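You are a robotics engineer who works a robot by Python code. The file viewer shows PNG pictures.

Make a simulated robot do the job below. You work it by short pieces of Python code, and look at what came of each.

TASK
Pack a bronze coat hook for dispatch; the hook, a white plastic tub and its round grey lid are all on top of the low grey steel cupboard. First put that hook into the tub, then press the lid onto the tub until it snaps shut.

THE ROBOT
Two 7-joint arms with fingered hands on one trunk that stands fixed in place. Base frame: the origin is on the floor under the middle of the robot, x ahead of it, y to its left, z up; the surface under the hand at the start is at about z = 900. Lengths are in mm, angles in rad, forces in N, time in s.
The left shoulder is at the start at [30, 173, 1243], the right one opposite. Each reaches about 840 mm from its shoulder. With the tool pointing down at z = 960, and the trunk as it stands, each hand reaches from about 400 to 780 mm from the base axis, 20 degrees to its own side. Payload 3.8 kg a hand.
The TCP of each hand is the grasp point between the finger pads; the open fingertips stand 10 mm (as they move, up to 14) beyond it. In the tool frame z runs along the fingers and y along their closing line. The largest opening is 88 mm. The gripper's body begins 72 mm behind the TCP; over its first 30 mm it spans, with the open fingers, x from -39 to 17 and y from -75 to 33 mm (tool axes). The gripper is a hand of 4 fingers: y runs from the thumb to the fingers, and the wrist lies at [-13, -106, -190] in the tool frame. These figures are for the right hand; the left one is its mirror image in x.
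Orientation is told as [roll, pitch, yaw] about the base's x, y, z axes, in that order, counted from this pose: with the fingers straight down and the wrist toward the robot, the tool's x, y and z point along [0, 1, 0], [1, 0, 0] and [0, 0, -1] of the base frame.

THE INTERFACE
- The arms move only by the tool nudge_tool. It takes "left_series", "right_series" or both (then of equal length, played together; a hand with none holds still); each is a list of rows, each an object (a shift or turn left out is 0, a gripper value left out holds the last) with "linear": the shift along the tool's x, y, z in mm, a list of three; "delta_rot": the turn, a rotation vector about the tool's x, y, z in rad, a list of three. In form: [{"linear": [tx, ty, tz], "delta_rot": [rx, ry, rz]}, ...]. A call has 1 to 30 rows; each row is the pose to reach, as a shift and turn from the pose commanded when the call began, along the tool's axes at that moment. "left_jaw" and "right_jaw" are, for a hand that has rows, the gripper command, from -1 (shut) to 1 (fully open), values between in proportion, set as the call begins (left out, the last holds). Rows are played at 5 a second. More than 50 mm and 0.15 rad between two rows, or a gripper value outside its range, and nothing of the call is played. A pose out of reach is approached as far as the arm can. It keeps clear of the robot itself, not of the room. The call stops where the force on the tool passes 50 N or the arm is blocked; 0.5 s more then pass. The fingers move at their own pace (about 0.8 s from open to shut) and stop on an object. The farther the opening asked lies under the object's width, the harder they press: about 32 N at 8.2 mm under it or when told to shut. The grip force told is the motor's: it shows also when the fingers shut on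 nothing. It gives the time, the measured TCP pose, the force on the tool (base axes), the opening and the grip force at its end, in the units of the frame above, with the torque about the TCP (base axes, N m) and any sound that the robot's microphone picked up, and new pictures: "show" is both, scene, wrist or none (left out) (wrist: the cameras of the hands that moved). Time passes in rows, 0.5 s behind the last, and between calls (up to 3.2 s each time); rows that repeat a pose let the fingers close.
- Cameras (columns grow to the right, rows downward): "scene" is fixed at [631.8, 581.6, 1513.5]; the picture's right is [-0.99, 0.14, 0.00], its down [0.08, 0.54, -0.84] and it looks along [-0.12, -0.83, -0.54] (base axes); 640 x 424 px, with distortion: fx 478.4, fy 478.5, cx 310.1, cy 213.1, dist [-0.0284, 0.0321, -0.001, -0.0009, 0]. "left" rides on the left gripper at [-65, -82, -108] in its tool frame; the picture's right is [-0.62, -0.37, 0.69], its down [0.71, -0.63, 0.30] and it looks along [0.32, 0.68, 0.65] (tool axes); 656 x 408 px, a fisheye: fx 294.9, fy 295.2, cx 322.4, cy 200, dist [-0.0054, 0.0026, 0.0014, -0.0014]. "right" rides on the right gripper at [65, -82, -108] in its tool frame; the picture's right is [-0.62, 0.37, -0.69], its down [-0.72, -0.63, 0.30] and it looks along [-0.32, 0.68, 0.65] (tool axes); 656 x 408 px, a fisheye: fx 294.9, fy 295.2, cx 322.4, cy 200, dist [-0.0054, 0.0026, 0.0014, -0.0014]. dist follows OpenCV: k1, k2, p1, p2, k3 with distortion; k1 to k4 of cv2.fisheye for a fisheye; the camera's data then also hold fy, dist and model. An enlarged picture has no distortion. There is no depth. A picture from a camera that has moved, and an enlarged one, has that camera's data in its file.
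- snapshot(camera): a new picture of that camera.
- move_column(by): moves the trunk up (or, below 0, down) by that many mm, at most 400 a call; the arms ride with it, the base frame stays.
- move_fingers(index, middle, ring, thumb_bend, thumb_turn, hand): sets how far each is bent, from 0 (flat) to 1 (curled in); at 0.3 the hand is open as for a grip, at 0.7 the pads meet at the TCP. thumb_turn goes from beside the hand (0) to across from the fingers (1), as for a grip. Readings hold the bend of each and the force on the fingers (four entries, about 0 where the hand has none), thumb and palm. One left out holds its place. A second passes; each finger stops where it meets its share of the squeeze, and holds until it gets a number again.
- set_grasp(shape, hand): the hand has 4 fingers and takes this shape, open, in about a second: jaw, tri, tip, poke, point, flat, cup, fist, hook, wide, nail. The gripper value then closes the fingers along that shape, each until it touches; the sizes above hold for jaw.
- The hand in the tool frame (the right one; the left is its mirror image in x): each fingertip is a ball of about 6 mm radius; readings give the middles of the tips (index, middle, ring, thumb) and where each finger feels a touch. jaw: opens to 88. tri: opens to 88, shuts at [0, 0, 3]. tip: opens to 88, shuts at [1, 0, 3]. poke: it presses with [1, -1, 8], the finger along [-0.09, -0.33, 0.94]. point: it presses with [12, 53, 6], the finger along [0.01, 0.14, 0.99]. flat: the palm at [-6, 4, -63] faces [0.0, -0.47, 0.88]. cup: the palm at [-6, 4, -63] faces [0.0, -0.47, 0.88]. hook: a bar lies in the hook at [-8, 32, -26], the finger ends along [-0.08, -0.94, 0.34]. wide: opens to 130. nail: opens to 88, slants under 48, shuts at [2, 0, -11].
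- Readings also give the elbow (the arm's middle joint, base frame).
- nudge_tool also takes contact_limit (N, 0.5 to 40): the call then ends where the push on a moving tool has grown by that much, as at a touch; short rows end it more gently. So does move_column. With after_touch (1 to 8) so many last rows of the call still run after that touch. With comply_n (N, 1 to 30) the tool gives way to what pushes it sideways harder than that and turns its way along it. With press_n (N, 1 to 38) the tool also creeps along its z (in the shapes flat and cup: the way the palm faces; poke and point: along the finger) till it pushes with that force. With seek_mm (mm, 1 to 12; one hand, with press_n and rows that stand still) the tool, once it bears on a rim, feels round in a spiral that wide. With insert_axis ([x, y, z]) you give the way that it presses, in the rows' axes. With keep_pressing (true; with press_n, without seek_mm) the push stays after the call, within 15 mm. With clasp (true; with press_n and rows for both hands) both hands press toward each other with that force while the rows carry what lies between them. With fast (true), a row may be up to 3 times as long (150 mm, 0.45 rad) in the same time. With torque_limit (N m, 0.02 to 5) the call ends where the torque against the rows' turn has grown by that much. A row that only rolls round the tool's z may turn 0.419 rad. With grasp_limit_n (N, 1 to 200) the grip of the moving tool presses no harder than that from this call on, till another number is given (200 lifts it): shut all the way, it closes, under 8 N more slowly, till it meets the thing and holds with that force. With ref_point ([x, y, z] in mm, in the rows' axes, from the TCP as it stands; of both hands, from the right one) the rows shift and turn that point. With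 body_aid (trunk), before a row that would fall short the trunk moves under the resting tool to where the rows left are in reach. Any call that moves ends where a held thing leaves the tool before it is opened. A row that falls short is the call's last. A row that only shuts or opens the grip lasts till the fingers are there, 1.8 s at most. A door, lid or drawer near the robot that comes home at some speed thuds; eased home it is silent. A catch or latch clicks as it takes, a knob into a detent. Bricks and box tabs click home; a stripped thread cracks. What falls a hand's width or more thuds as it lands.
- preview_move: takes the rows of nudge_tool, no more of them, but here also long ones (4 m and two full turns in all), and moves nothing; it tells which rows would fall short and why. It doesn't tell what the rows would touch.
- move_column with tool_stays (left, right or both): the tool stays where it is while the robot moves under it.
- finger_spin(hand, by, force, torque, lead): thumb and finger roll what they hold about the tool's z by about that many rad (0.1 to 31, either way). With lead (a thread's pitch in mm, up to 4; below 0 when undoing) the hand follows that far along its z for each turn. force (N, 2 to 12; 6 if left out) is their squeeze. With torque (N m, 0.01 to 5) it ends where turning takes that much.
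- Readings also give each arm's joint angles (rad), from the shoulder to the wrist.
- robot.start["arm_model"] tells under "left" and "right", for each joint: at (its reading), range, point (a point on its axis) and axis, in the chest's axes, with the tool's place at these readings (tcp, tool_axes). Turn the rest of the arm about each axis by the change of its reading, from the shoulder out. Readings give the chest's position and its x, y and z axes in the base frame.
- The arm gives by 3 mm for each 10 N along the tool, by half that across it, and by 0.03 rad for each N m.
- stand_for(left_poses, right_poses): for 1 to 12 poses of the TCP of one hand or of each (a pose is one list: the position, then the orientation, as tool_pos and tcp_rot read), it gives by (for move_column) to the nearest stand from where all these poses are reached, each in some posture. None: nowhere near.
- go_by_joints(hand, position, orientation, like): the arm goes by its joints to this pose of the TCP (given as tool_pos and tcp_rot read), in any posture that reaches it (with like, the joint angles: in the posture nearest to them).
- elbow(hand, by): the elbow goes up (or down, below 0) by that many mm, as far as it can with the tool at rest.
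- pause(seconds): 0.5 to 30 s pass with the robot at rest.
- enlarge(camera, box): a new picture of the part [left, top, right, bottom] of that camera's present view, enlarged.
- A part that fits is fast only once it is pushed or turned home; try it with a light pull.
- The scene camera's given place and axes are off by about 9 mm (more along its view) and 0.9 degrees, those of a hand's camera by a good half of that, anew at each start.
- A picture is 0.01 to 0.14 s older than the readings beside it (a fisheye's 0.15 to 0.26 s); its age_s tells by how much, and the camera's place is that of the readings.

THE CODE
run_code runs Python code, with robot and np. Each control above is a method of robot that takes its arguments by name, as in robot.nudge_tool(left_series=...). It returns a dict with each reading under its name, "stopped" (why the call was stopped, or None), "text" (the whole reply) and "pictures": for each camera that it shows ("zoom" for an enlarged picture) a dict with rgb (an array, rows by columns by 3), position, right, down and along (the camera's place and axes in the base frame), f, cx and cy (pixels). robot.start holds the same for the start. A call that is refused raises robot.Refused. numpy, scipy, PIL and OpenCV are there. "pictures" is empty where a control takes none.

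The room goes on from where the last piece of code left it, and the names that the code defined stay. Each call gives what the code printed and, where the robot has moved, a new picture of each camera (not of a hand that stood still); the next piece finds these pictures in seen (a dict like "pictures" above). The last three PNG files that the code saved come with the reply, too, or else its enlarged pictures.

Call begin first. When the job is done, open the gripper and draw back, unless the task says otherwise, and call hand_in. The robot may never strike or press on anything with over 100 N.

Request:
begin()

```text
The code runs in /workdir/runs/start0.
clock: 0.0
left_tool_pos: [530.4, 198.0, 1198.8]
left_tcp_rot: [0.0, 0.0, -0.001]
left_contact_force: [-0.6, -0.2, 0.0]
left_moment: [-0.01, 0.0, -0.01]
left_width: 87.5
left_grasp_force: 0.2
left_shape: jaw
left_bend: [0.3, 0.3, 0.3, 0.3, 0.97]
left_finger forces: [0.1, 0.1, 0.0, 0.1, 0.1, 0.1]
left_fingertips: [[-5.7, 49.1, 1.8], [8.3, 50.0, 3.0], [23.2, 51.0, 0.6], [0.0, -50.2, 0.8]]
left_joint angles: [-0.262, 0.323, -0.271, 1.887, -0.661, 0.353, 0.473]
left_elbow: [164.9, 251.5, 1529.0]
right_tool_pos: [526.3, -307.8, 1274.3]
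right_tcp_rot: [0.0, 0.0, -0.003]
right_contact_force: [0.8, -0.8, 0.3]
right_moment: [-0.02, -0.02, -0.01]
right_width: 87.7
right_grasp_force: 0.0
right_shape: jaw
right_bend: [0.3, 0.3, 0.3, 0.3, 0.97]
right_finger forces: [0.0, 0.0, 0.0, 0.1, 0.1, 0.1]
right_fingertips: [[4.8, 48.4, 2.2], [-9.0, 50.3, 3.0], [-22.7, 51.0, -0.2], [0.0, -50.1, 1.0]]
right_joint angles: [-0.229, 0.223, -0.457, 1.656, -0.115, 0.583, -0.229]
right_elbow: [131.8, -269.7, 1535.4]
trunk travel left (down, up): [-250.0, 340.0]
chest position: [-0.8, -0.5, 1242.8]
chest axes: [[1.0, -0.0002, -0.0003], [0.0002, 1.0, 0.0], [0.0003, 0.0, 1.0]]
at 0 s; pictures: scene, right, left
```

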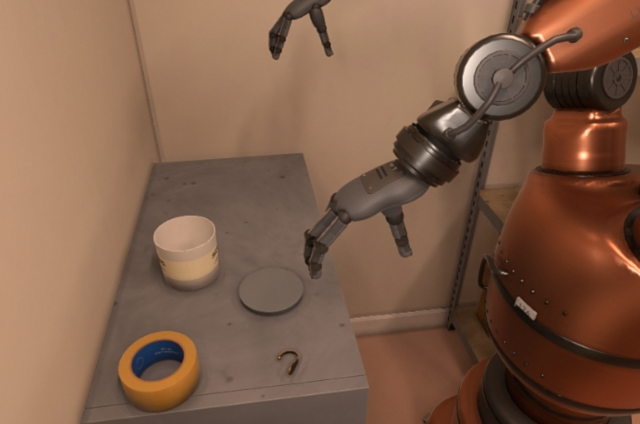

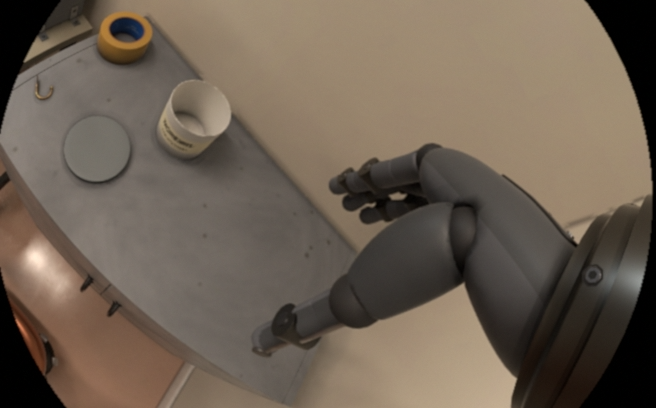

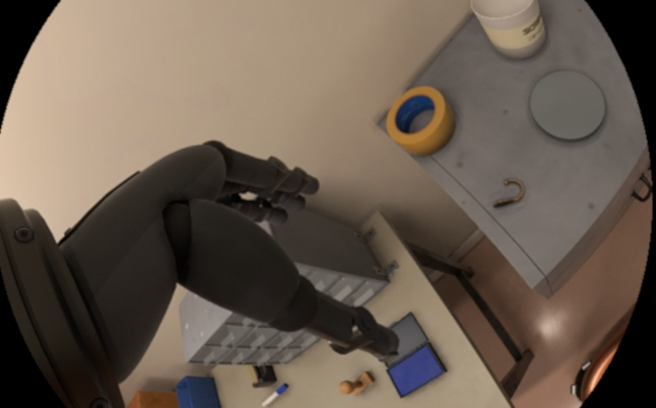

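```python
print(robot.start.keys())
for k,p in robot.start['pictures'].items():
    print(k,{a:(b if a!='rgb' else b.shape) for a,b in p.items()})
print(robot.start['arm_model'])
r=robot.enlarge(camera='scene',box=[100,190,340,420])
print(r['text'])
z1=r['pictures']['zoom']
print({a:(b if a!='rgb' else b.shape) for a,b in z1.items()})
```

```text
dict_keys(['stopped', 'text', 'clock', 'left_tool_pos', 'left_tcp_rot', 'left_contact_force', 'left_moment', 'left_width', 'left_grasp_force', 'left_shape', 'left_bend', 'left_finger forces', 'left_fingertips', 'left_joint angles', 'left_elbow', 'right_tool_pos', 'right_tcp_rot', 'right_contact_force', 'right_moment', 'right_width', 'right_grasp_force', 'right_shape', 'right_bend', 'right_finger forces', 'right_fingertips', 'right_joint angles', 'right_elbow', 'trunk travel left (down, up)', 'chest position', 'chest axes', 'pictures', 'arm_model'])
scene {'position': array([ 631.8,  581.6, 1513.5]), 'right': array([-0.99 ,  0.141,  0.   ]), 'down': array([ 0.0766,  0.5381, -0.8394]), 'along': array([-0.1184, -0.831 , -0.5436]), 'f': 478.4, 'cx': 310.1, 'cy': 213.1, 'fy': 478.5, 'dist': array([-0.0284,  0.0321, -0.001 , -0.0009,  0.    ]), 'model': 'radial', 'age_s': 0.091, 'rgb': (424, 640, 3)}
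right {'position': array([ 446.6, -243. , 1383.5]), 'right': array([ 0.3679, -0.6191,  0.6937]), 'down': array([-0.6297, -0.7149, -0.3041]), 'along': array([ 0.6842, -0.3249, -0.6529]), 'f': 294.9, 'cx': 322.4, 'cy': 200.0, 'fy': 295.2, 'dist': array([-0.0054,  0.0026,  0.0014, -0.0014]), 'model': 'fisheye', 'age_s': 0.187, 'rgb': (408, 656, 3)}
left {'position': array([ 449. ,  132.9, 1308.3]), 'right': array([-0.3687, -0.6191, -0.6933]), 'down': array([-0.6293,  0.7152, -0.3039]), 'along': array([ 0.6841,  0.3243, -0.6534]), 'f': 294.9, 'cx': 322.4, 'cy': 200.0, 'fy': 295.2, 'dist': array([-0.0054,  0.0026,  0.0014, -0.0014]), 'model': 'fisheye', 'age_s': 0.189, 'rgb': (408, 656, 3)}
{'left': {'at': [-0.26128, 0.32201, -0.26983, 1.88618, -0.66218, 0.35256, 0.47298], 'range': [[-2.25147, 2.25147], [-1.46608, 2.05949], [-2.56563, 2.56563], [0.03491, 2.56563], [-2.86234, 2.86234], [-2.00713, 2.00713], [-3.00197, 3.00197]], 'point': [[29.7, 119.2, -148.3], [29.7, 173.5, 0.3], [59.2, 197.5, 89.2], [162.0, 250.6, 286.2], [259.9, 243.0, 260.2], [423.9, 211.2, 146.0], [466.1, 211.1, 90.1]], 'axis': [[-0.0002, 0.3429, 0.9394], [0.2584, 0.9075, -0.3312], [-0.3055, -0.2485, -0.9192], [0.0048, 0.9649, -0.2625], [-0.8104, 0.1575, 0.5643], [0.364, 0.8901, 0.2742], [-0.602, 0.0002, 0.7985]], 'slides': [False, False, False, False, False, False, False], 'tcp': [529.9, 198.5, -43.8], 'tool_axes': [[0.0002, 1.0, 0.0], [1.0, -0.0002, 0.0002], [0.0002, 0.0, -1.0]]}, 'right': {'at': [-0.22864, 0.22288, -0.4578, 1.65562, -0.11484, 0.58311, -0.22794], 'range': [[-2.25147, 2.25147], [-1.46608, 2.05949], [-2.56563, 2.56563], [0.03491, 2.56563], [-2.86234, 2.86234], [-2.00713, 2.00713], [-3.00197, 3.00197]], 'point': [[29.7, -119.2, -148.3], [29.7, -173.4, 0.3], [50.5, -201.2, 90.6], [132.8, -271.4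, 291.8], [231.9, -293.9, 291.3], [420.2, -319.3, 221.7], [462.4, -319.3, 165.8]], 'axis': [[0.0002, 0.3429, -0.9394], [-0.2267, 0.9149, 0.3339], [0.215, -0.2873, 0.9334], [0.2165, 0.946, 0.2414], [0.9307, -0.1253, -0.3437], [0.1812, 0.974, 0.1357], [0.6019, -0.0007, -0.7986]], 'slides': [False, False, False, False, False, False, False], 'tcp': [526.2, -306.8, 31.9], 'tool_axes': [[0.0008, 1.0, -0.0003], [1.0, -0.0008, 0.0001], [0.0001, -0.0003, -1.0]]}}
1.83 times; it has an f, cx and cy of its own
{'position': array([ 631.8,  581.6, 1513.5]), 'right': array([-0.99 ,  0.141,  0.   ]), 'down': array([ 0.0766,  0.5381, -0.8394]), 'along': array([-0.1184, -0.831 , -0.5436]), 'f': 873.2, 'cx': 485.2, 'cy': 42.1, 'age_s': 0.091, 'rgb': (422, 640, 3)}
at 0 s; pictures: 002_zoom.png
```

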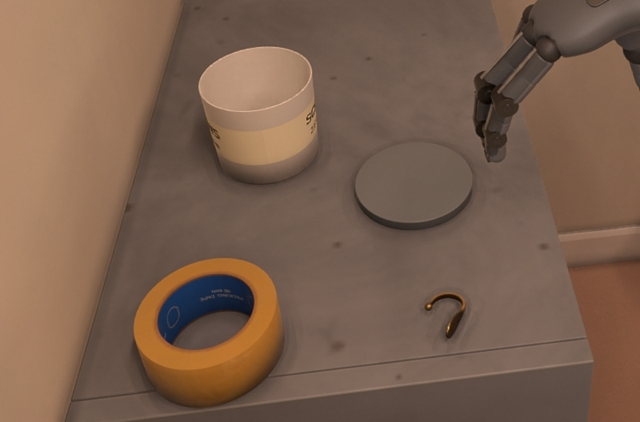

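```python
import cv2
from PIL import Image, ImageDraw
from scipy.spatial.transform import Rotation as Rot
from scipy.optimize import least_squares
np.set_printoptions(precision=3,suppress=True)
def KK(p): return np.array([[p['f'],0,p['cx']],[0,p.get('fy',p['f']),p['cy']],[0,0,1.]])
def Rc(p): return np.array([p['right'],p['down'],p['along']]).T
def ray(p,uv):
    uv=np.array(uv,float).reshape(-1,1,2)
    m=p.get('model')
    if m=='fisheye':
        q=(uv.reshape(-1,2)-[p['cx'],p['cy']])/[p['f'],p['fy']]
        td=np.linalg.norm(q,axis=1); th=td.copy(); k=p['dist']
        for i in range(10):
            th=td/(1+k[0]*th**2+k[1]*th**4+k[2]*th**6+k[3]*th**8)
        d=np.c_[q/np.maximum(td,1e-9)[:,None]*np.sin(th)[:,None],np.cos(th)]
    else:
        dist=p['dist'] if m else np.zeros(5)
        q=cv2.undistortPoints(uv,KK(p),np.array(dist,float)).reshape(-1,2)
        d=np.c_[q,np.ones(len(q))]
    d=d@Rc(p).T
    d/=np.linalg.norm(d,axis=1)[:,None]
    return d[0] if len(d)==1 else d
def proj(p,X):
    X=np.array(X,float).reshape(-1,3)
    c=(X-p['position'])@Rc(p)
    m=p.get('model')
    if m=='fisheye':
        r=np.linalg.norm(c[:,:2],axis=1); th=np.arctan2(r,c[:,2]); k=p['dist']
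        td=th*(1+k[0]*th**2+k[1]*th**4+k[2]*th**6+k[3]*th**8)
        q=c[:,:2]/np.maximum(r,1e-9)[:,None]*td[:,None]
        return q*[p['f'],p['fy']]+[p['cx'],p['cy']]
    dist=np.array(p['dist'],float) if m else np.zeros(5)
    return cv2.projectPoints(c,np.zeros(3),np.zeros(3),KK(p),dist)[0].reshape(-1,2)
def onz(p,uv,z):
    d=ray(p,uv); 
    if d.ndim==1: return p['position']+d*(z-p['position'][2])/d[2]
    return p['position']+d*((z-p['position'][2])/d[:,2])[:,None]
def tri(obs):
    A=np.zeros((3,3));b=np.zeros(3)
    for p,uv in obs:
        d=ray(p,uv);M=np.eye(3)-np.outer(d,d);A+=M;b+=M@p['position']
    X=np.linalg.solve(A,b)
    res=[np.linalg.norm(np.cross(X-p['position'],ray(p,uv))) for p,uv in obs]
    return X,np.array(res)
P=robot.start['pictures'];S,Rr,L=P['scene'],P['right'],P['left']
print('lid',tri([(S,(271,289)),(Rr,(97,148)),(L,(568,104))]))
print('hook',tri([(S,(293,375)),(Rr,(38,77)),(L,(495,207))]))
print('tub top',tri([(S,(185,233)),(Rr,(201,108))]))
print('tape top',tri([(S,(158,358)),(Rr,(125,29)),(L,(415,115))]))
zl=robot.enlarge(camera='left',box=[440,0,656,240])['pictures']['zoom']
zr=robot.enlarge(camera='right',box=[0,0,260,200])['pictures']['zoom']
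```

```text
lid (array([611.797, -81.129, 920.453]), array([2.152, 5.86 , 4.121]))
hook (array([597.28 , 108.954, 916.676]), array([6.792, 7.653, 0.893]))
tub top (array([ 759.484, -155.835, 1011.065]), array([2.916, 2.916]))
tape top (array([785.042,  87.635, 959.205]), array([0.086, 2.803, 2.796]))
at 0 s; pictures: 003_zoom.png, 004_zoom.png
```

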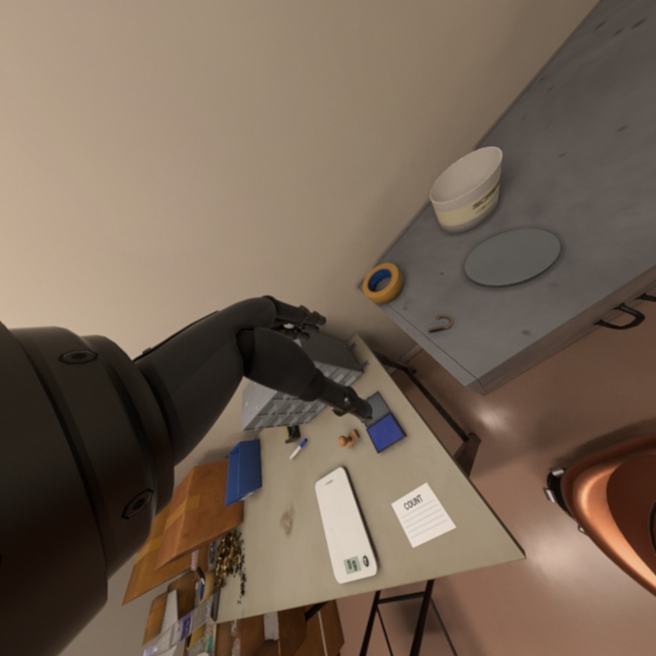

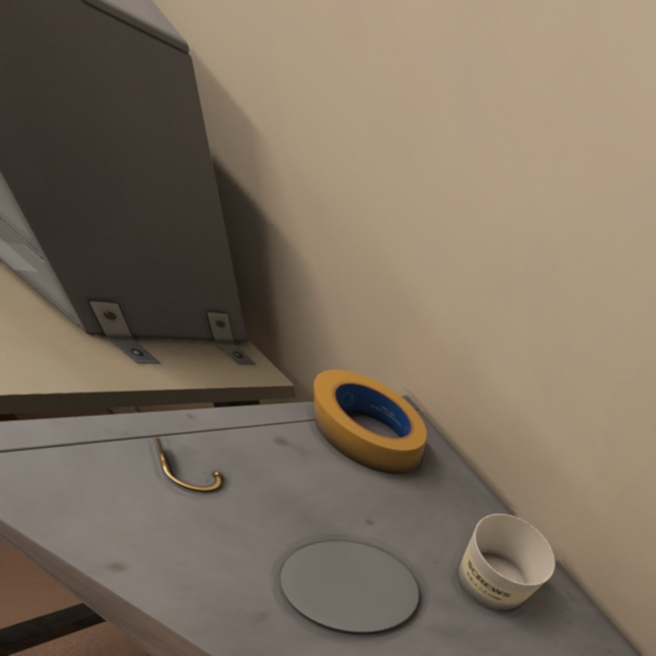

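```python
R0=np.array([[0,1,0],[1,0,0],[0,0,-1.]]).T
def RM(rpy): return Rot.from_euler('xyz',rpy).as_matrix()@R0
def RPY(R): return Rot.from_matrix(R@R0.T).as_euler('xyz')
st=dict(robot.start)
def upd(r):
    global st
    st.update({k:v for k,v in r.items()}); return r
def pose(h): return np.array(st[h+'_tool_pos'],float),RM(st[h+'_tcp_rot'])
def rows_to(h,pos,rpy=None,step=25,rstep=0.08,n=None,hold=0):
    p,R=pose(h)
    R1=R if rpy is None else RM(rpy)
    d=R.T@(np.array(pos,float)-p); rv=Rot.from_matrix(R.T@R1).as_rotvec()
    if n is None: n=int(max(1,np.ceil(np.linalg.norm(d)/step),np.ceil(np.linalg.norm(rv)/rstep)))
    rows=[{'linear':(d*i/n).tolist(),'delta_rot':(rv*i/n).tolist()} for i in range(1,n+1)]
    return rows+[rows[-1]]*hold
def brief(h,r=None):
    r=r or st
    print(h,'pos',r[h+'_tool_pos'],'rot',r[h+'_tcp_rot'],'F',r[h+'_contact_force'],'w',r[h+'_width'],'gf',r[h+'_grasp_force'],'stop',r.get('stopped'))
def go(h,pos,rpy=None,step=25,rstep=0.08,n=None,hold=0,jaw=None,quiet=False,**kw):
    rows=rows_to(h,pos,rpy,step,rstep,n,hold)
    a={h+'_series':rows}
    if jaw is not None: a[h+'_jaw']=jaw
    r=upd(robot.nudge_tool(**a,**kw))
    if not quiet: brief(h,r)
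    return r
def prev(h,pos,rpy=None,**kw):
    r=robot.preview_move(**{h+'_series':rows_to(h,pos,rpy,n=kw.get('n',6))}); print(r['text'])
for z in (905,915):
  print('edges',onz(S,[(153,163),(85,410),(303,153),(368,386)],z))
for x in (720,740,760,770):
    print(x,robot.stand_for(right_poses=[[x,-156,1000,0,0,0],[x,-156,1050,0,0,0]])['text'])
prev('right',[760,-156,1020],[0,0,0])
prev('right',[597,109,920],[0,0,0.4])
```

```text
edges [[ 897.918 -665.49   905.   ]
 [ 892.344  121.083  905.   ]
 [ 474.399 -669.211  905.   ]
 [ 480.411  138.007  905.   ]]
edges [[ 893.545 -644.995  915.   ]
 [ 888.063  128.651  915.   ]
 [ 476.986 -648.656  915.   ]
 [ 482.898  145.297  915.   ]]
720 by: 0.0
740 by: None
760 by: None
770 by: None
every row is in reach
right fingertips at the last pose, as now bent (base frame): [[809.0, -150.0, 1018.0], [810.0, -164.0, 1017.0], [810.0, -178.0, 1020.0], [710.0, -155.0, 1019.0]]
every row is in reach
right fingertips at the last pose, as now bent (base frame): [[639.0, 134.0, 918.0], [646.0, 121.0, 917.0], [651.0, 108.0, 920.0], [550.0, 90.0, 919.0]]
at 0 s; pictures: scene
```

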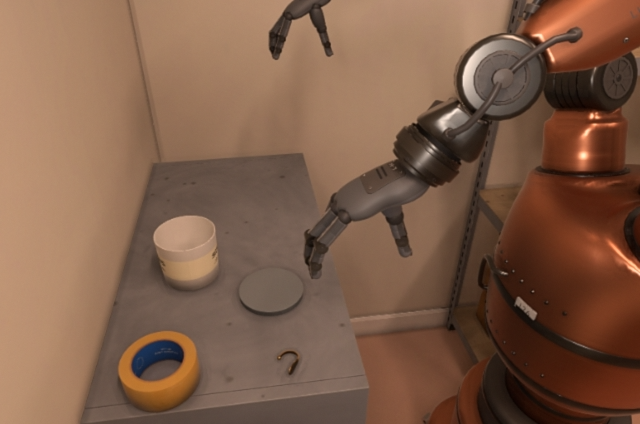

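```python
for x in (765,775,790,810):
    print(x); prev('right',[x,-156,1005],[0,0,0])
r=go('right',[560,-230,1150],[0,0,0],show='both')
V=[r['pictures']['right']]
print(r['text'])
```

```text
765
right hand would fall short: row 6 (row 6: the arm is stretched; short by 9.0 mm and 0.0 rad; no clear posture reaches the last pose from here; it does with the tool turned by [0.0, -0.524, 0.0] rad about the base axes; with body_aid the robot looks for a place from which the rows are in reach)
right fingertips at the last pose, as now bent (base frame): [[814.0, -150.0, 1003.0], [815.0, -164.0, 1002.0], [815.0, -178.0, 1005.0], [715.0, -155.0, 1004.0]]
775
right hand would fall short: row 6 (row 6: the arm is stretched; short by 23.0 mm and 0.0 rad; no clear posture reaches the last pose from here; it does with the tool turned by [0.0, -0.524, 0.0] rad about the base axes; with body_aid the robot looks for a place from which the rows are in reach)
right fingertips at the last pose, as now bent (base frame): [[824.0, -150.0, 1003.0], [825.0, -164.0, 1002.0], [825.0, -178.0, 1005.0], [725.0, -155.0, 1004.0]]
790
right hand would fall short: row 6 (row 6: the arm is stretched; short by 45.0 mm and 0.0 rad; no clear posture reaches the last pose from here; with body_aid the robot looks for a place from which the rows are in reach)
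right fingertips at the last pose, as now bent (base frame): [[839.0, -149.0, 1003.0], [840.0, -163.0, 1002.0], [840.0, -177.0, 1005.0], [740.0, -155.0, 1004.0]]
810
right hand would fall short: row 5, 6 (row 5: the arm is stretched; short by 3.0 mm and 0.0 rad; no clear posture reaches the last pose from here; with body_aid the robot looks for a place from which the rows are in reach)
right fingertips at the last pose, as now bent (base frame): [[859.0, -149.0, 1003.0], [860.0, -163.0, 1002.0], [860.0, -177.0, 1005.0], [760.0, -155.0, 1004.0]]
right pos [560.7, -227.9, 1150.0] rot [0.0, 0.0, -0.003] F [0.6, 0.0, 0.0] w 87.7 gf 0.1 stop None
clock: 2.0
left_tool_pos: [530.0, 198.0, 1199.0]
left_tcp_rot: [0.0, 0.0, -0.001]
left_contact_force: [0.0, 0.3, -0.6]
left_moment: [-0.03, 0.0, 0.02]
left_width: 87.5
left_grasp_force: 0.0
left_shape: jaw
left_bend: [0.3, 0.3, 0.3, 0.3, 0.97]
left_finger forces: [0.0, 0.0, 0.1, 0.1, 0.0, 0.0]
left_fingertips: [[-5.7, 49.1, 1.8], [8.3, 50.0, 3.0], [23.2, 51.0, 0.6], [0.0, -50.2, 0.8]]
left_joint angles: [-0.26, 0.321, -0.269, 1.887, -0.661, 0.353, 0.471]
left_elbow: [164.9, 251.5, 1529.0]
right_tool_pos: [560.7, -227.9, 1150.0]
right_tcp_rot: [0.0, 0.0, -0.003]
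right_contact_force: [0.6, 0.0, 0.0]
right_moment: [-0.03, 0.03, -0.01]
right_width: 87.7
right_grasp_force: 0.1
right_shape: jaw
right_bend: [0.3, 0.3, 0.3, 0.3, 0.97]
right_finger forces: [0.1, 0.0, 0.0, 0.1, 0.0, 0.0]
right_fingertips: [[4.8, 48.4, 2.2], [-9.0, 50.3, 3.0], [-22.7, 51.0, -0.2], [0.0, -50.1, 1.0]]
right_joint angles: [-0.298, 0.494, -0.478, 1.801, -0.129, 0.211, -0.051]
right_elbow: [206.3, -231.3, 1506.6]
right joints allow a turn about the tool's z of: [2.443, -2.094]
trunk travel left (down, up): [-250.0, 340.0]
chest position: [-1.0, -0.7, 1242.8]
chest axes: [[1.0, 0.0, -0.0001], [0.0, 1.0, 0.0001], [0.0001, -0.0001, 1.0]]
at 2 s; pictures: scene, right
```

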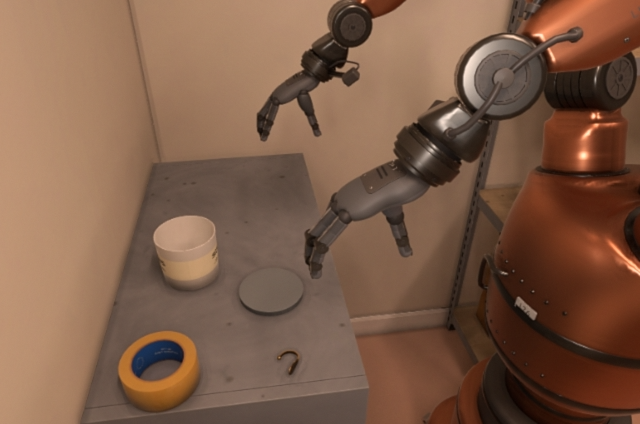

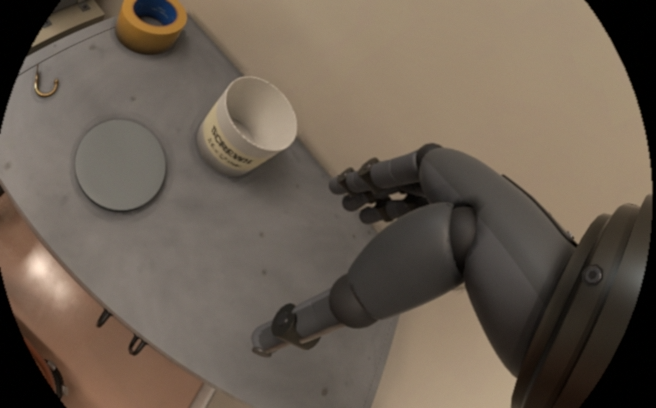

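```python
r=go('left',[430,340,1250],[0,0,0.2])
def shot(h='right'):
    robot.pause(seconds=0.5)
    r=robot.snapshot(camera=h); p=r['pictures'][h]
    rr=upd(robot.pause(seconds=0.5))
    p['tp'],p['tR']=pose(h)
    return p
V=[]
V.append(shot())
for pos,yaw in [([620,-160,1100],0.0),([620,-60,1080],0.5),([560,-40,1050],0.0),([620,-200,1090],-0.6)]:
    go('right',pos,[0,0,yaw]); V.append(shot())
def save(ps,name,cols=2):
    ims=[p['rgb'] if isinstance(p,dict) else p for p in ps]
    h=max(i.shape[0] for i in ims);w=max(i.shape[1] for i in ims)
    n=len(ims);rows=(n+cols-1)//cols
    o=np.zeros((rows*h,cols*w,3),np.uint8)
    for k,i in enumerate(ims): o[k//cols*h:k//cols*h+i.shape[0],k%cols*w:k%cols*w+i.shape[1]]=i
    Image.fromarray(o).save(name)
save(V[1:],'views.png')
for p in V: print(p['position'],p['tp'],p['tR'].T@(p['position']-p['tp']))
```

```text
left pos [431.2, 338.5, 1248.9] rot [-0.002, -0.002, 0.198] F [0.3, 0.3, -0.2] w 87.5 gf 0.0 stop None
right pos [618.3, -160.6, 1097.7] rot [-0.001, 0.004, 0.007] F [0.1, -0.2, -0.1] w 87.7 gf 0.1 stop None
right pos [619.4, -59.0, 1082.9] rot [0.003, -0.002, 0.498] F [0.2, 0.3, 0.3] w 87.7 gf 0.1 stop None
right pos [562.4, -42.6, 1048.6] rot [0.002, -0.002, -0.002] F [0.3, 0.3, -0.2] w 87.7 gf 0.0 stop None
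right pos [618.7, -198.8, 1090.4] rot [0.0, 0.003, -0.604] F [0.4, -0.3, -0.4] w 87.7 gf 0.1 stop None
[ 480.3 -163.6 1259.3] [ 560.8 -227.9 1150.1] [  64.058  -80.693 -109.2  ]
[ 536.5  -97.3 1208.2] [ 618.2 -160.8 1097.8] [  63.96   -81.474 -110.301]
[ 516.6  -42.4 1190.6] [ 619.8  -58.8 1082.5] [  64.028  -82.507 -108.156]
[ 479.5   23.3 1157.2] [ 562.   -42.9 1049. ] [  66.2  -82.5 -108.2]
[ 588.3  -99.2 1201.1] [ 618.  -198.  1090.1] [  64.662  -80.632 -110.823]
at 16 s; pictures: scene, right, left, views.png
```

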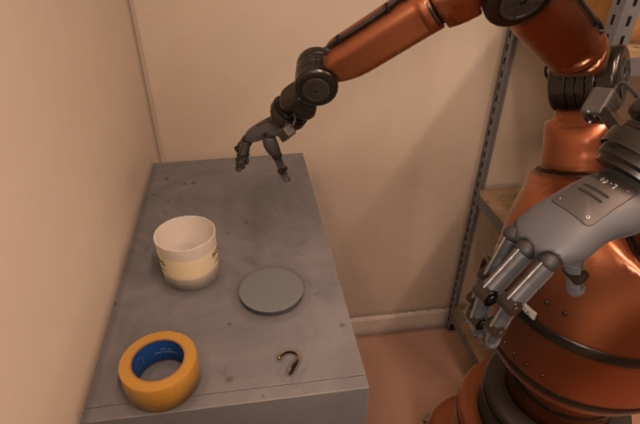

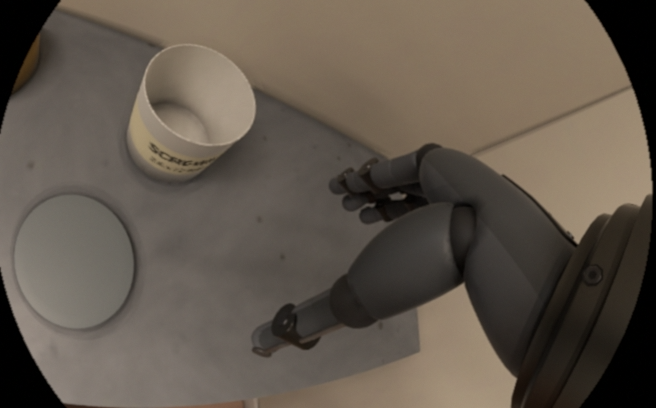

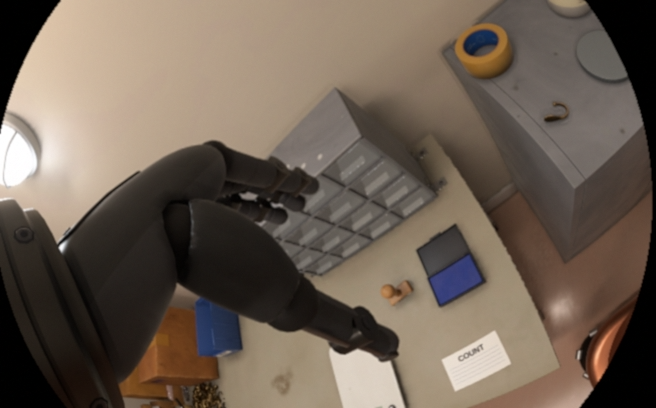

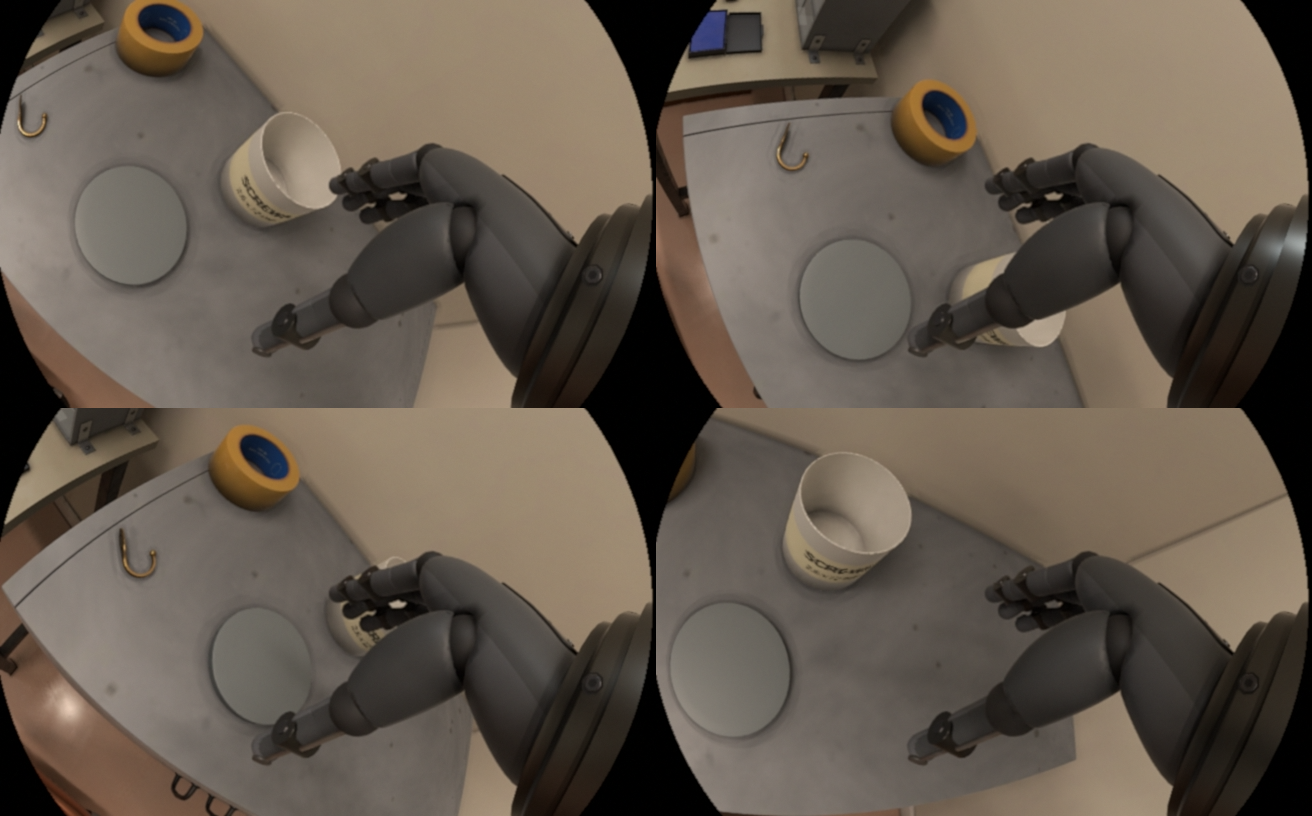

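```python
def ortho(p,z,x0,x1,y0,y1,s=1.0):
    xs=np.arange(x1,x0,-1/s);ys=np.arange(y1,y0,-1/s)
    Y,X=np.meshgrid(ys,xs)
    uv=proj(p,np.c_[X.ravel(),Y.ravel(),np.full(X.size,z)]).reshape(X.shape+(2,)).astype(np.float32)
    return cv2.remap(p['rgb'],uv[...,0],uv[...,1],cv2.INTER_CUBIC)
def stretch(im,lo=1,hi=99):
    a,b=np.percentile(im,[lo,hi]);return np.clip((im.astype(float)-a)/(b-a)*255,0,255).astype(np.uint8)
Sc=robot.snapshot(camera='scene')['pictures']['scene']
save([stretch(ortho(p,912,470,900,-400,180)) for p in V+[Sc]],'o.png',cols=3)
```

```text
at 16 s; pictures: o.png
```

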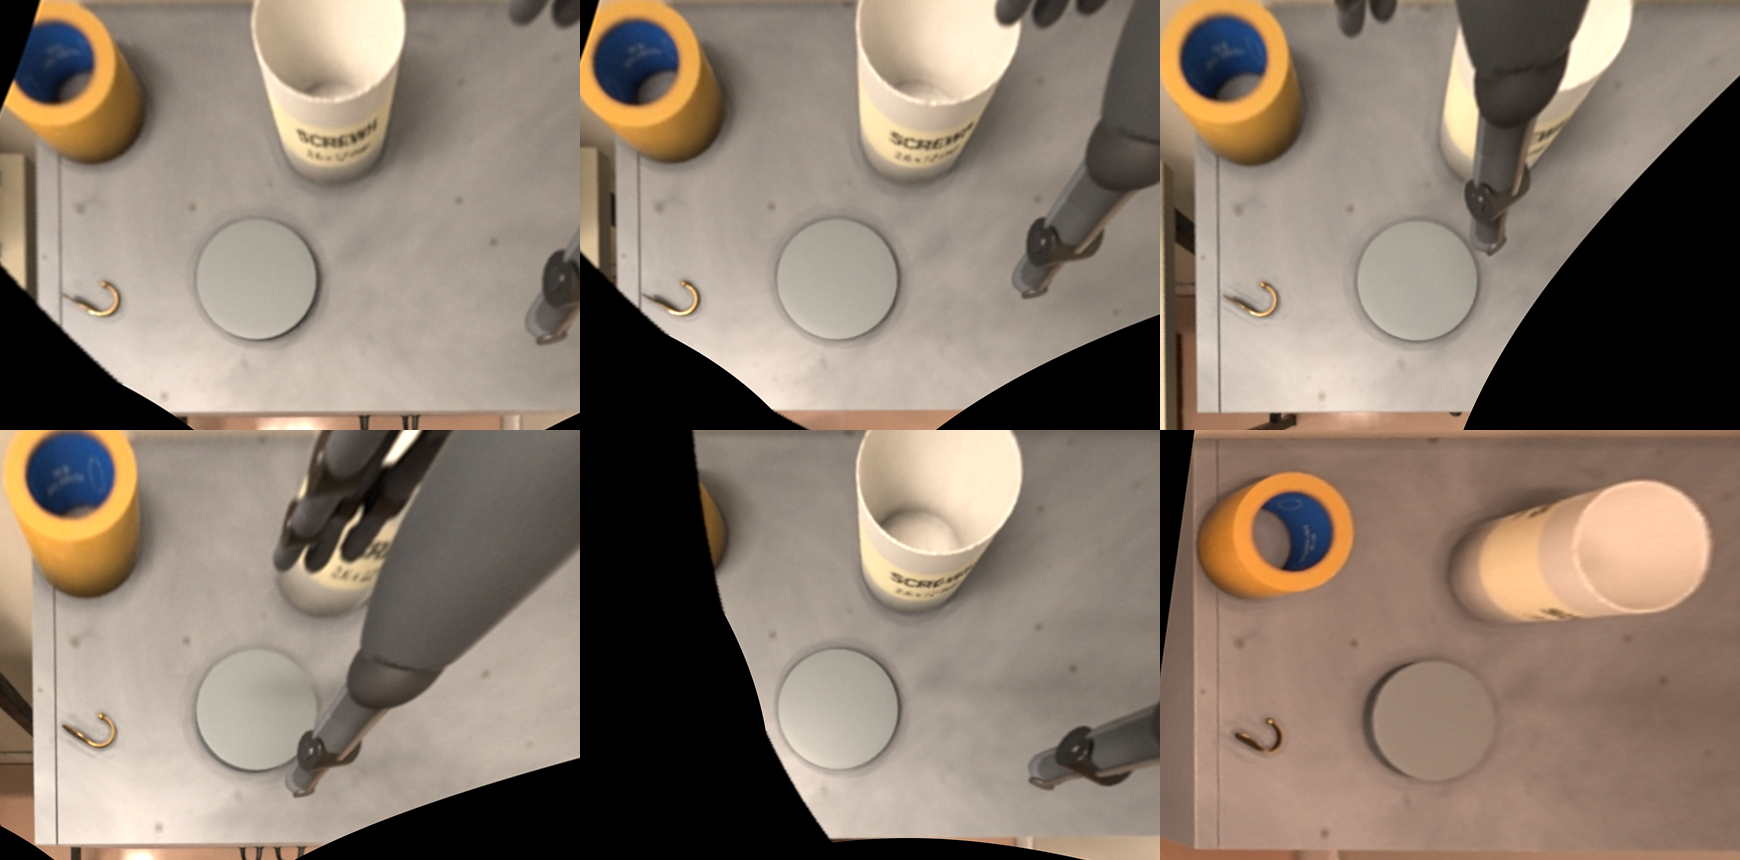

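```python
from scipy import ndimage as ndi
sp={0:dict(A=(192,208),B=(459,201),C=(493,241),D=(78,207),E=(165,396)),
1:dict(A=(191,208),D=(79,207),B=(455,200),F=(536,311),E=(166,397)),
2:dict(A=(190,209),D=(77,209),E=(162,398),G=(43,259)),
3:dict(A=(186,208),D=(76,206),E=(159,397),G=(40,260)),
4:dict(A=(192,204),B=(455,196),C=(493,238),F=(539,309)),
5:dict(A=(193,213),D=(80,210),E=(164,403),G=(43,261),B=(471,208),C=(503,250),F=(543,322))}
VV=V+[Sc]
def blob(p,uv,rad=3):
    g=p['rgb'].astype(float).mean(2); d=ndi.gaussian_filter(g,4)-ndi.gaussian_filter(g,1.2)
    u,v=int(round(uv[0])),int(round(uv[1]))
    w=d[v-rad:v+rad+1,u-rad:u+rad+1]; j,i=np.unravel_index(w.argmax(),w.shape); u+=i-rad; v+=j-rad
    du=0.5*(d[v,u-1]-d[v,u+1])/(d[v,u-1]-2*d[v,u]+d[v,u+1]); dv=0.5*(d[v-1,u]-d[v+1,u])/(d[v-1,u]-2*d[v,u]+d[v+1,u])
    return np.array([u+np.clip(du,-1,1),v+np.clip(dv,-1,1)]),d[v,u]
pobs=[]
for k,dd in sp.items():
    for n,(c,r_) in dd.items():
        uv0=proj(VV[k],[900-r_,180-c,912])[0]; uv,s=blob(VV[k],uv0)
        if np.linalg.norm(uv-uv0)<2.5: pobs.append((k,n,uv))
        else: print('drop',k,n,uv0,uv,s)
def circ(c,r,a): return np.c_[c[0]+r*np.cos(a),c[1]+r*np.sin(a),np.full(len(a),c[2])]
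def edges(p,c,r,mode='fall',w=4,n=72,thr=2.0,angs=None):
    g=ndi.gaussian_filter(p['rgb'].astype(float).mean(2),0.6)
    a=np.linspace(0,2*np.pi,n,endpoint=False) if angs is None else angs
    u=proj(p,circ(c,r,a)); t=proj(p,circ(c,r,a+0.01))-u; t/=np.linalg.norm(t,axis=1)[:,None]
    nr=np.c_[t[:,1],-t[:,0]]; o=proj(p,circ(c,r+1,a))-u; nr*=np.sign((nr*o).sum(1))[:,None]
    s=np.arange(-w,w+.01,0.1);out=[]
    for i in range(len(a)):
        if not(3<u[i,0]<g.shape[1]-4 and 3<u[i,1]<g.shape[0]-4): continue
        pr=np.mean([ndi.map_coordinates(g,[u[i,1]+s*nr[i,1]+e*t[i,1],u[i,0]+s*nr[i,0]+e*t[i,0]],order=3 if False else 1) for e in(-1,0,1)],0)
        d=ndi.gaussian_filter1d(pr,5,order=1,mode='nearest')*10
        d=-d if mode=='fall' else (d if mode=='rise' else abs(d))
        j=d.argmax()
        if d[j]>thr and 2<j<len(s)-3: out.append(u[i]+s[j]*nr[i])
    return np.array(out)
def draw(p,pts=None,curves=(),box=None,k=3):
    im=Image.fromarray(p['rgb']); 
    box=box or (0,0,im.width,im.height); box=[int(b) for b in box]
    im=im.crop(box).resize(((box[2]-box[0])*k,(box[3]-box[1])*k),Image.BICUBIC); d=ImageDraw.Draw(im)
    f=lambda q:((q[0]-box[0]+.5)*k-.5,(q[1]-box[1]+.5)*k-.5)
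    for cv,col in zip(curves,['lime','cyan','magenta','yellow','white']*5):
        for q in cv: x,y=f(q); d.point((x,y),fill=col); d.point((x+1,y),fill=col)
    if pts is not None:
        for q in pts: x,y=f(q); d.ellipse((x-1.5,y-1.5,x+1.5,y+1.5),fill='red')
    return np.array(im)
AA=np.linspace(0,2*np.pi,120)
ims=[]
for p in VV:
    c=proj(p,[759,-156,1005])[0]
    ims.append(draw(p,None,[proj(p,circ([759,-156,1005],57,AA))],box=(c[0]-80,c[1]-80,c[0]+80,c[1]+80)))
save(ims,'o.png',3)
```

```text
drop 1 E [ -7.966 235.283] [ -4.    235.538] 10.577104761506043
drop 3 D [191.631  90.187] [188.     91.438] 9.188141993244486
drop 4 F [311.959 313.264] [310. 311.] 1.7460962579035453
at 16 s; pictures: o.png
```

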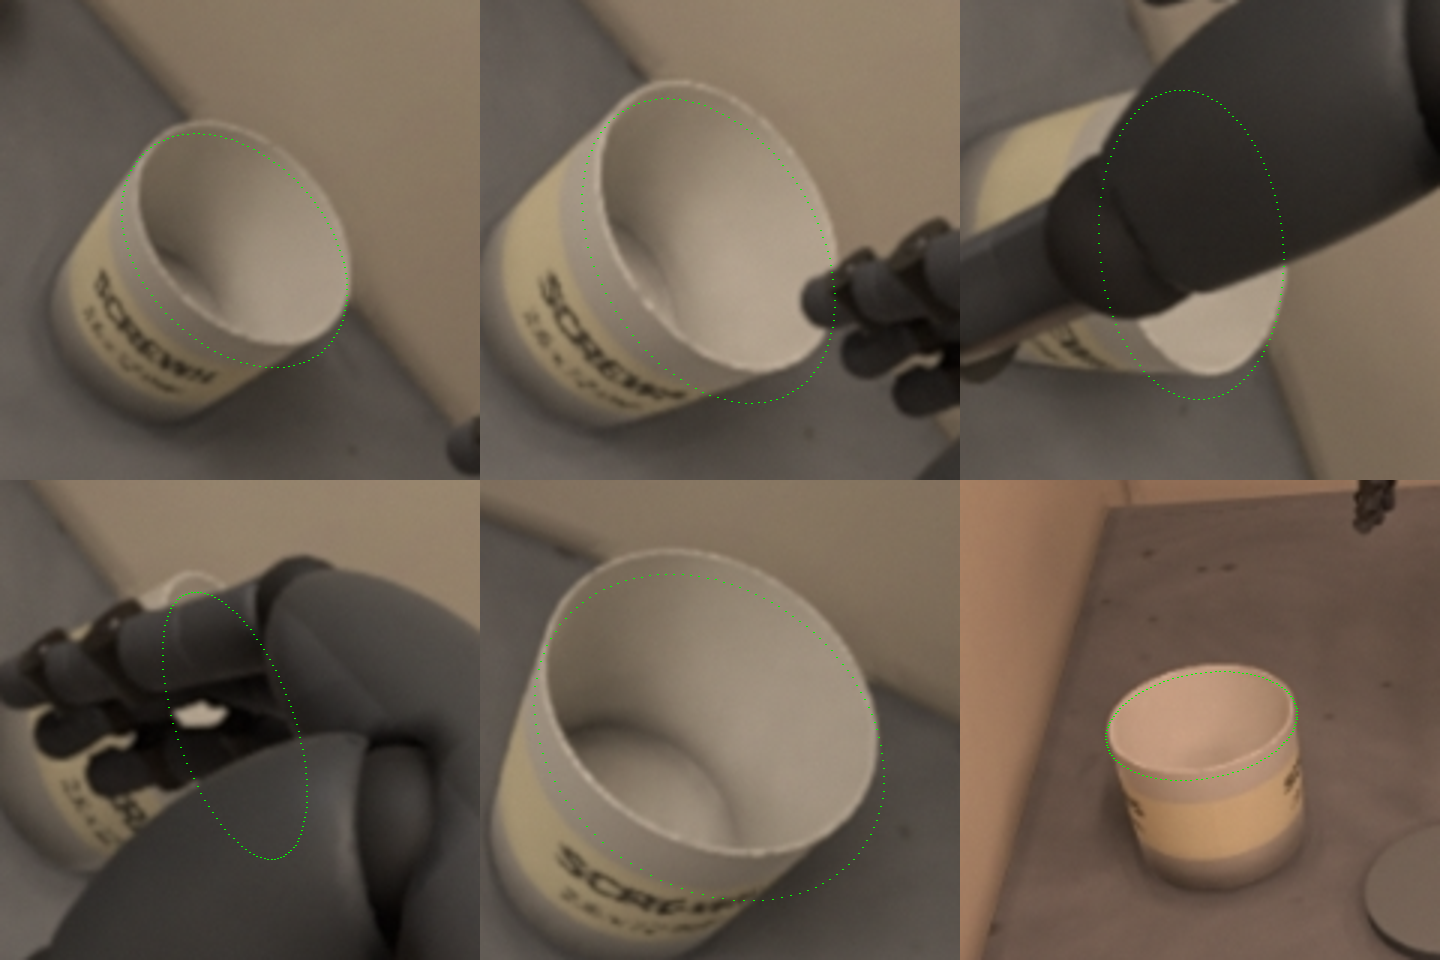

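```python
pk={0:[(208,121),(140,185),(160,270),(290,343),(349,270),(310,175),(220,322)],
1:[(680,81),(600,165),(640,285),(760,371),(810,180),(760,118),(700,348)],
4:[(680,550),(543,660),(600,785),(750,854),(878,740),(830,622)],
5:[(1215,665),(1109,730),(1180,772),(1297,705),(1250,755)]}
tubE={}
for k,l in pk.items():
    c=proj(VV[k],[759,-156,1005])[0]; b=np.array([int(c[0]-80),int(c[1]-80)])
    tubE[k]=(np.array(l)-[k%3*480,k//3*480]+.5)/3-.5+b
lidE={}
for k,p in enumerate(VV):
    c=[621,-77,912] if k<5 else [610,-94,912]
    lidE[k]=edges(p,c,60.5,'fall',w=3,thr=2.5)
    print(k,len(lidE[k]))
def corr(p,m,e=None):
    q=dict(p); R=Rc(p); U,_,Vt=np.linalg.svd(R); R=U@Vt
    q['position']=p['position']+R@m[:3]; R=R@Rot.from_rotvec(m[3:6]).as_matrix()
    if e is not None:
        q['position']=q['position']+e[:3]; R=Rot.from_rotvec(e[3:]).as_matrix()@R
    q['right'],q['down'],q['along']=R.T
    return q
def cres(p,E,c,r):
    X=onz(p,E,c[2]); a=np.arctan2(X[:,1]-c[1],X[:,0]-c[0])
    u=proj(p,circ(c,r,a)); t=proj(p,circ(c,r,a+0.01))-u; t/=np.linalg.norm(t,axis=1)[:,None]
    d=E-u; return d[:,0]*t[:,1]-d[:,1]*t[:,0]
names=sorted({n for _,n,_ in pobs})
def BA():
    nv=len(VV)
    x0=np.r_[np.zeros(12),[621,-77,912,60],[765,-152,1012,56],902,np.concatenate([[900-sp[5][n][1],180-sp[5][n][0]] for n in names]),np.zeros(6*nv)]
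    def cams(x):
        e=x[-6*nv:].reshape(nv,6)
        return [corr(p,x[:6],e[k]) if p.get('model')=='fisheye' else corr(p,x[6:12]) for k,p in enumerate(VV)]
    def f(x):
        C=cams(x);o=[x[:3]/3.5,x[3:6]/0.006,x[6:9]/6,x[9:12]/0.01,(x[-6*nv:].reshape(nv,6)/[.7,.7,.7,.002,.002,.002]).ravel()]
        for k,n,uv in pobs:
            i=names.index(n);o.append((proj(C[k],[x[21+2*i],x[22+2*i],x[20]])[0]-uv)/0.5)
        for k,E in lidE.items():
            if len(E)>2:o.append(cres(C[k],E,x[12:15],x[15])/0.8)
        for k,E in tubE.items(): o.append(cres(C[k],E,x[16:19],x[19])/0.6)
        return np.concatenate(o)
    s=least_squares(f,x0,loss='soft_l1',x_scale='jac');x=s.x
    sd=np.sqrt(np.diag(np.linalg.inv(s.jac.T@s.jac)))
    print('cost',s.cost,len(s.fun));print('mount',x[:6],sd[:6]);print('scene',x[6:12]);print('lid',x[12:16],sd[12:16]);print('tub',x[16:20],sd[16:20]);print('z',x[20],sd[20])
    print(x[-6*nv:].reshape(nv,6))
    return x,cams(x)
x,C=BA()
ims=[]
for k,p in enumerate(C):
    c=proj(p,x[12:15])[0]
    ims.append(draw(p,lidE[k],[proj(p,circ(x[12:15],x[15],AA)),proj(p,circ([x[12],x[13],x[20]],x[15],AA))],box=(c[0]-80,c[1]-80,c[0]+80,c[1]+80)))
save(ims,'o.png',3)
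```

```text
0 72
1 72
2 72
3 63
4 72
5 72
cost 20.53994403881517 548
mount [-0.366  2.056  1.627 -0.001 -0.001 -0.   ] [2.564 1.744 2.537 0.004 0.003 0.003]
scene [ 1.335 -3.279 -8.705 -0.014 -0.01  -0.   ]
lid [619.425 -78.155 911.376  59.323] [1.423 1.33  3.936 0.355]
tub [ 770.186 -154.431 1002.396   55.748] [2.182 1.652 3.844 0.463]
z 900.89616750314 3.9844064631009712
[[-0.256 -0.073  0.403 -0.     0.     0.   ]
 [-0.224  0.269 -0.411  0.     0.     0.   ]
 [-0.044  0.146  0.316  0.001 -0.     0.001]
 [ 0.746 -0.829 -0.087 -0.    -0.    -0.001]
 [ 0.     0.181 -0.289  0.001  0.    -0.   ]
 [-0.    -0.    -0.     0.     0.     0.   ]]
at 16 s; pictures: o.png
```

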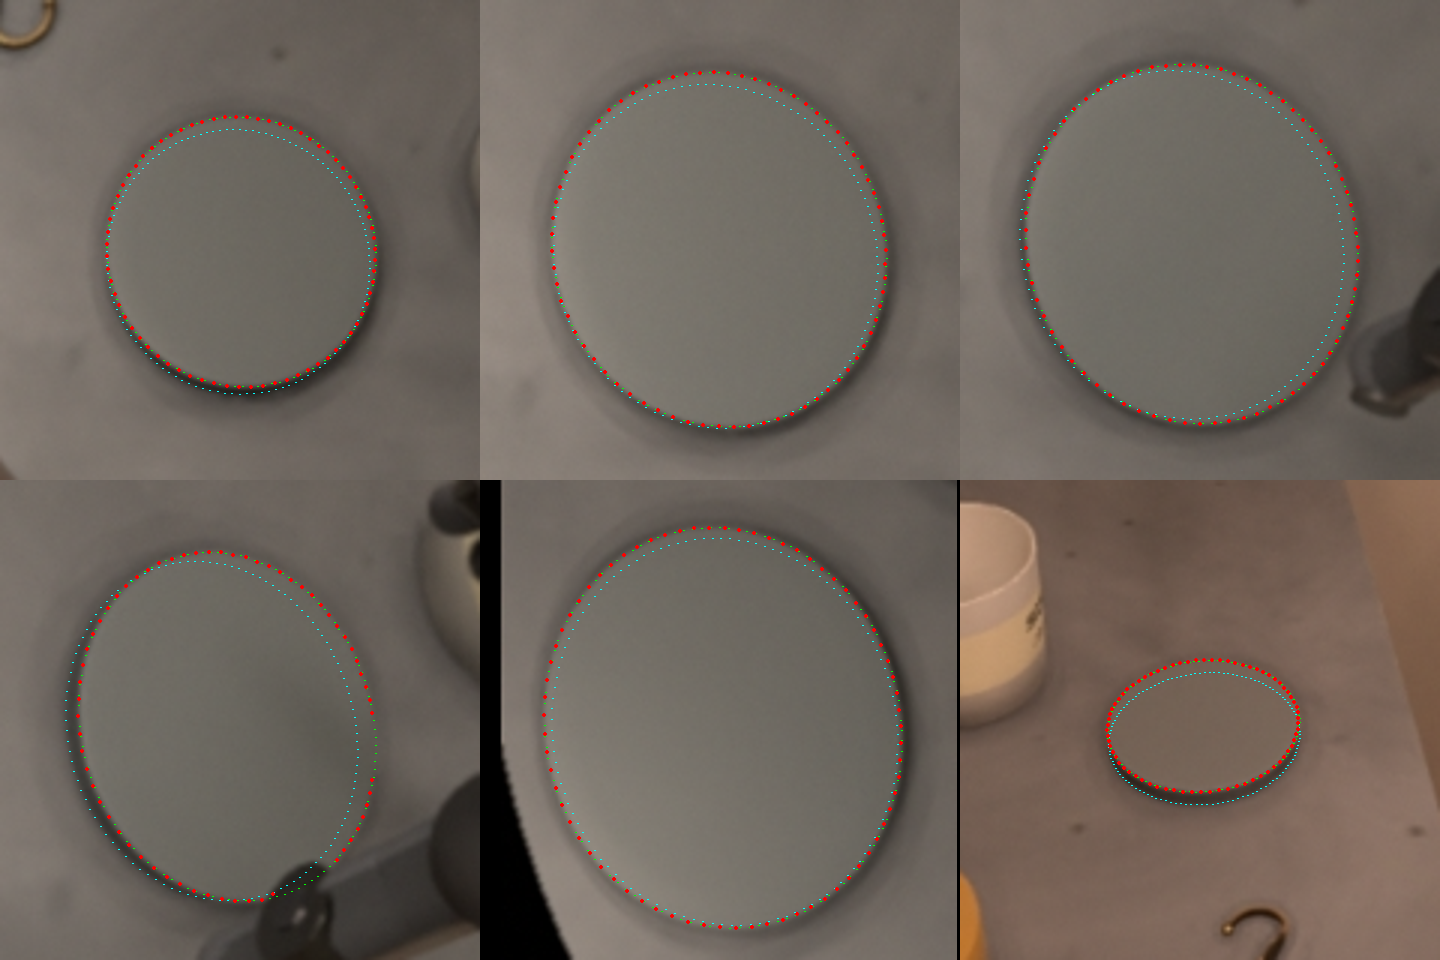

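```python
mR=x[:6].copy(); mS=x[6:12].copy(); LID=x[12:15].copy(); RL=x[15]; TUB=x[16:19].copy(); RT=x[19]; ZT=x[20]
def J(w,full=88): return float(np.clip(w/full*2-1,-1,1))
r=upd(robot.set_grasp(shape='tri',hand='right')); print(r['right_fingertips'])
r=go('right',[714,-153,1050],[0,0,0],jaw=J(44))
print(r['right_fingertips'])
r=go('right',[714,-153,1020],[0,0,0],step=10)
print(r['right_fingertips'],r['right_joint angles'])
```

```text
[[6.3, 49.3, 1.8], [-7.3, 50.5, 2.9], [-20.9, -6.1, -42.5], [0.0, -50.1, 1.0]]
right pos [715.7, -153.7, 1051.6] rot [-0.009, -0.001, 0.003] F [0.5, -0.4, 0.1] w 43.5 gf 0.1 stop None
[[7.2, 27.6, 2.8], [-7.3, 27.6, 3.5], [-21.3, -6.3, -45.7], [-0.1, -28.1, 3.5]]
right pos [714.1, -151.1, 1018.6] rot [0.002, -0.003, -0.006] F [0.8, 0.5, 0.8] w 43.5 gf 0.0 stop None
[[7.2, 27.6, 2.8], [-7.3, 27.6, 3.5], [-21.3, -6.3, -45.7], [-0.1, -28.1, 3.5]] [-0.202, 1.201, -0.464, 0.995, 0.145, 0.349, -0.065]
at 20 s; pictures: scene, right
```

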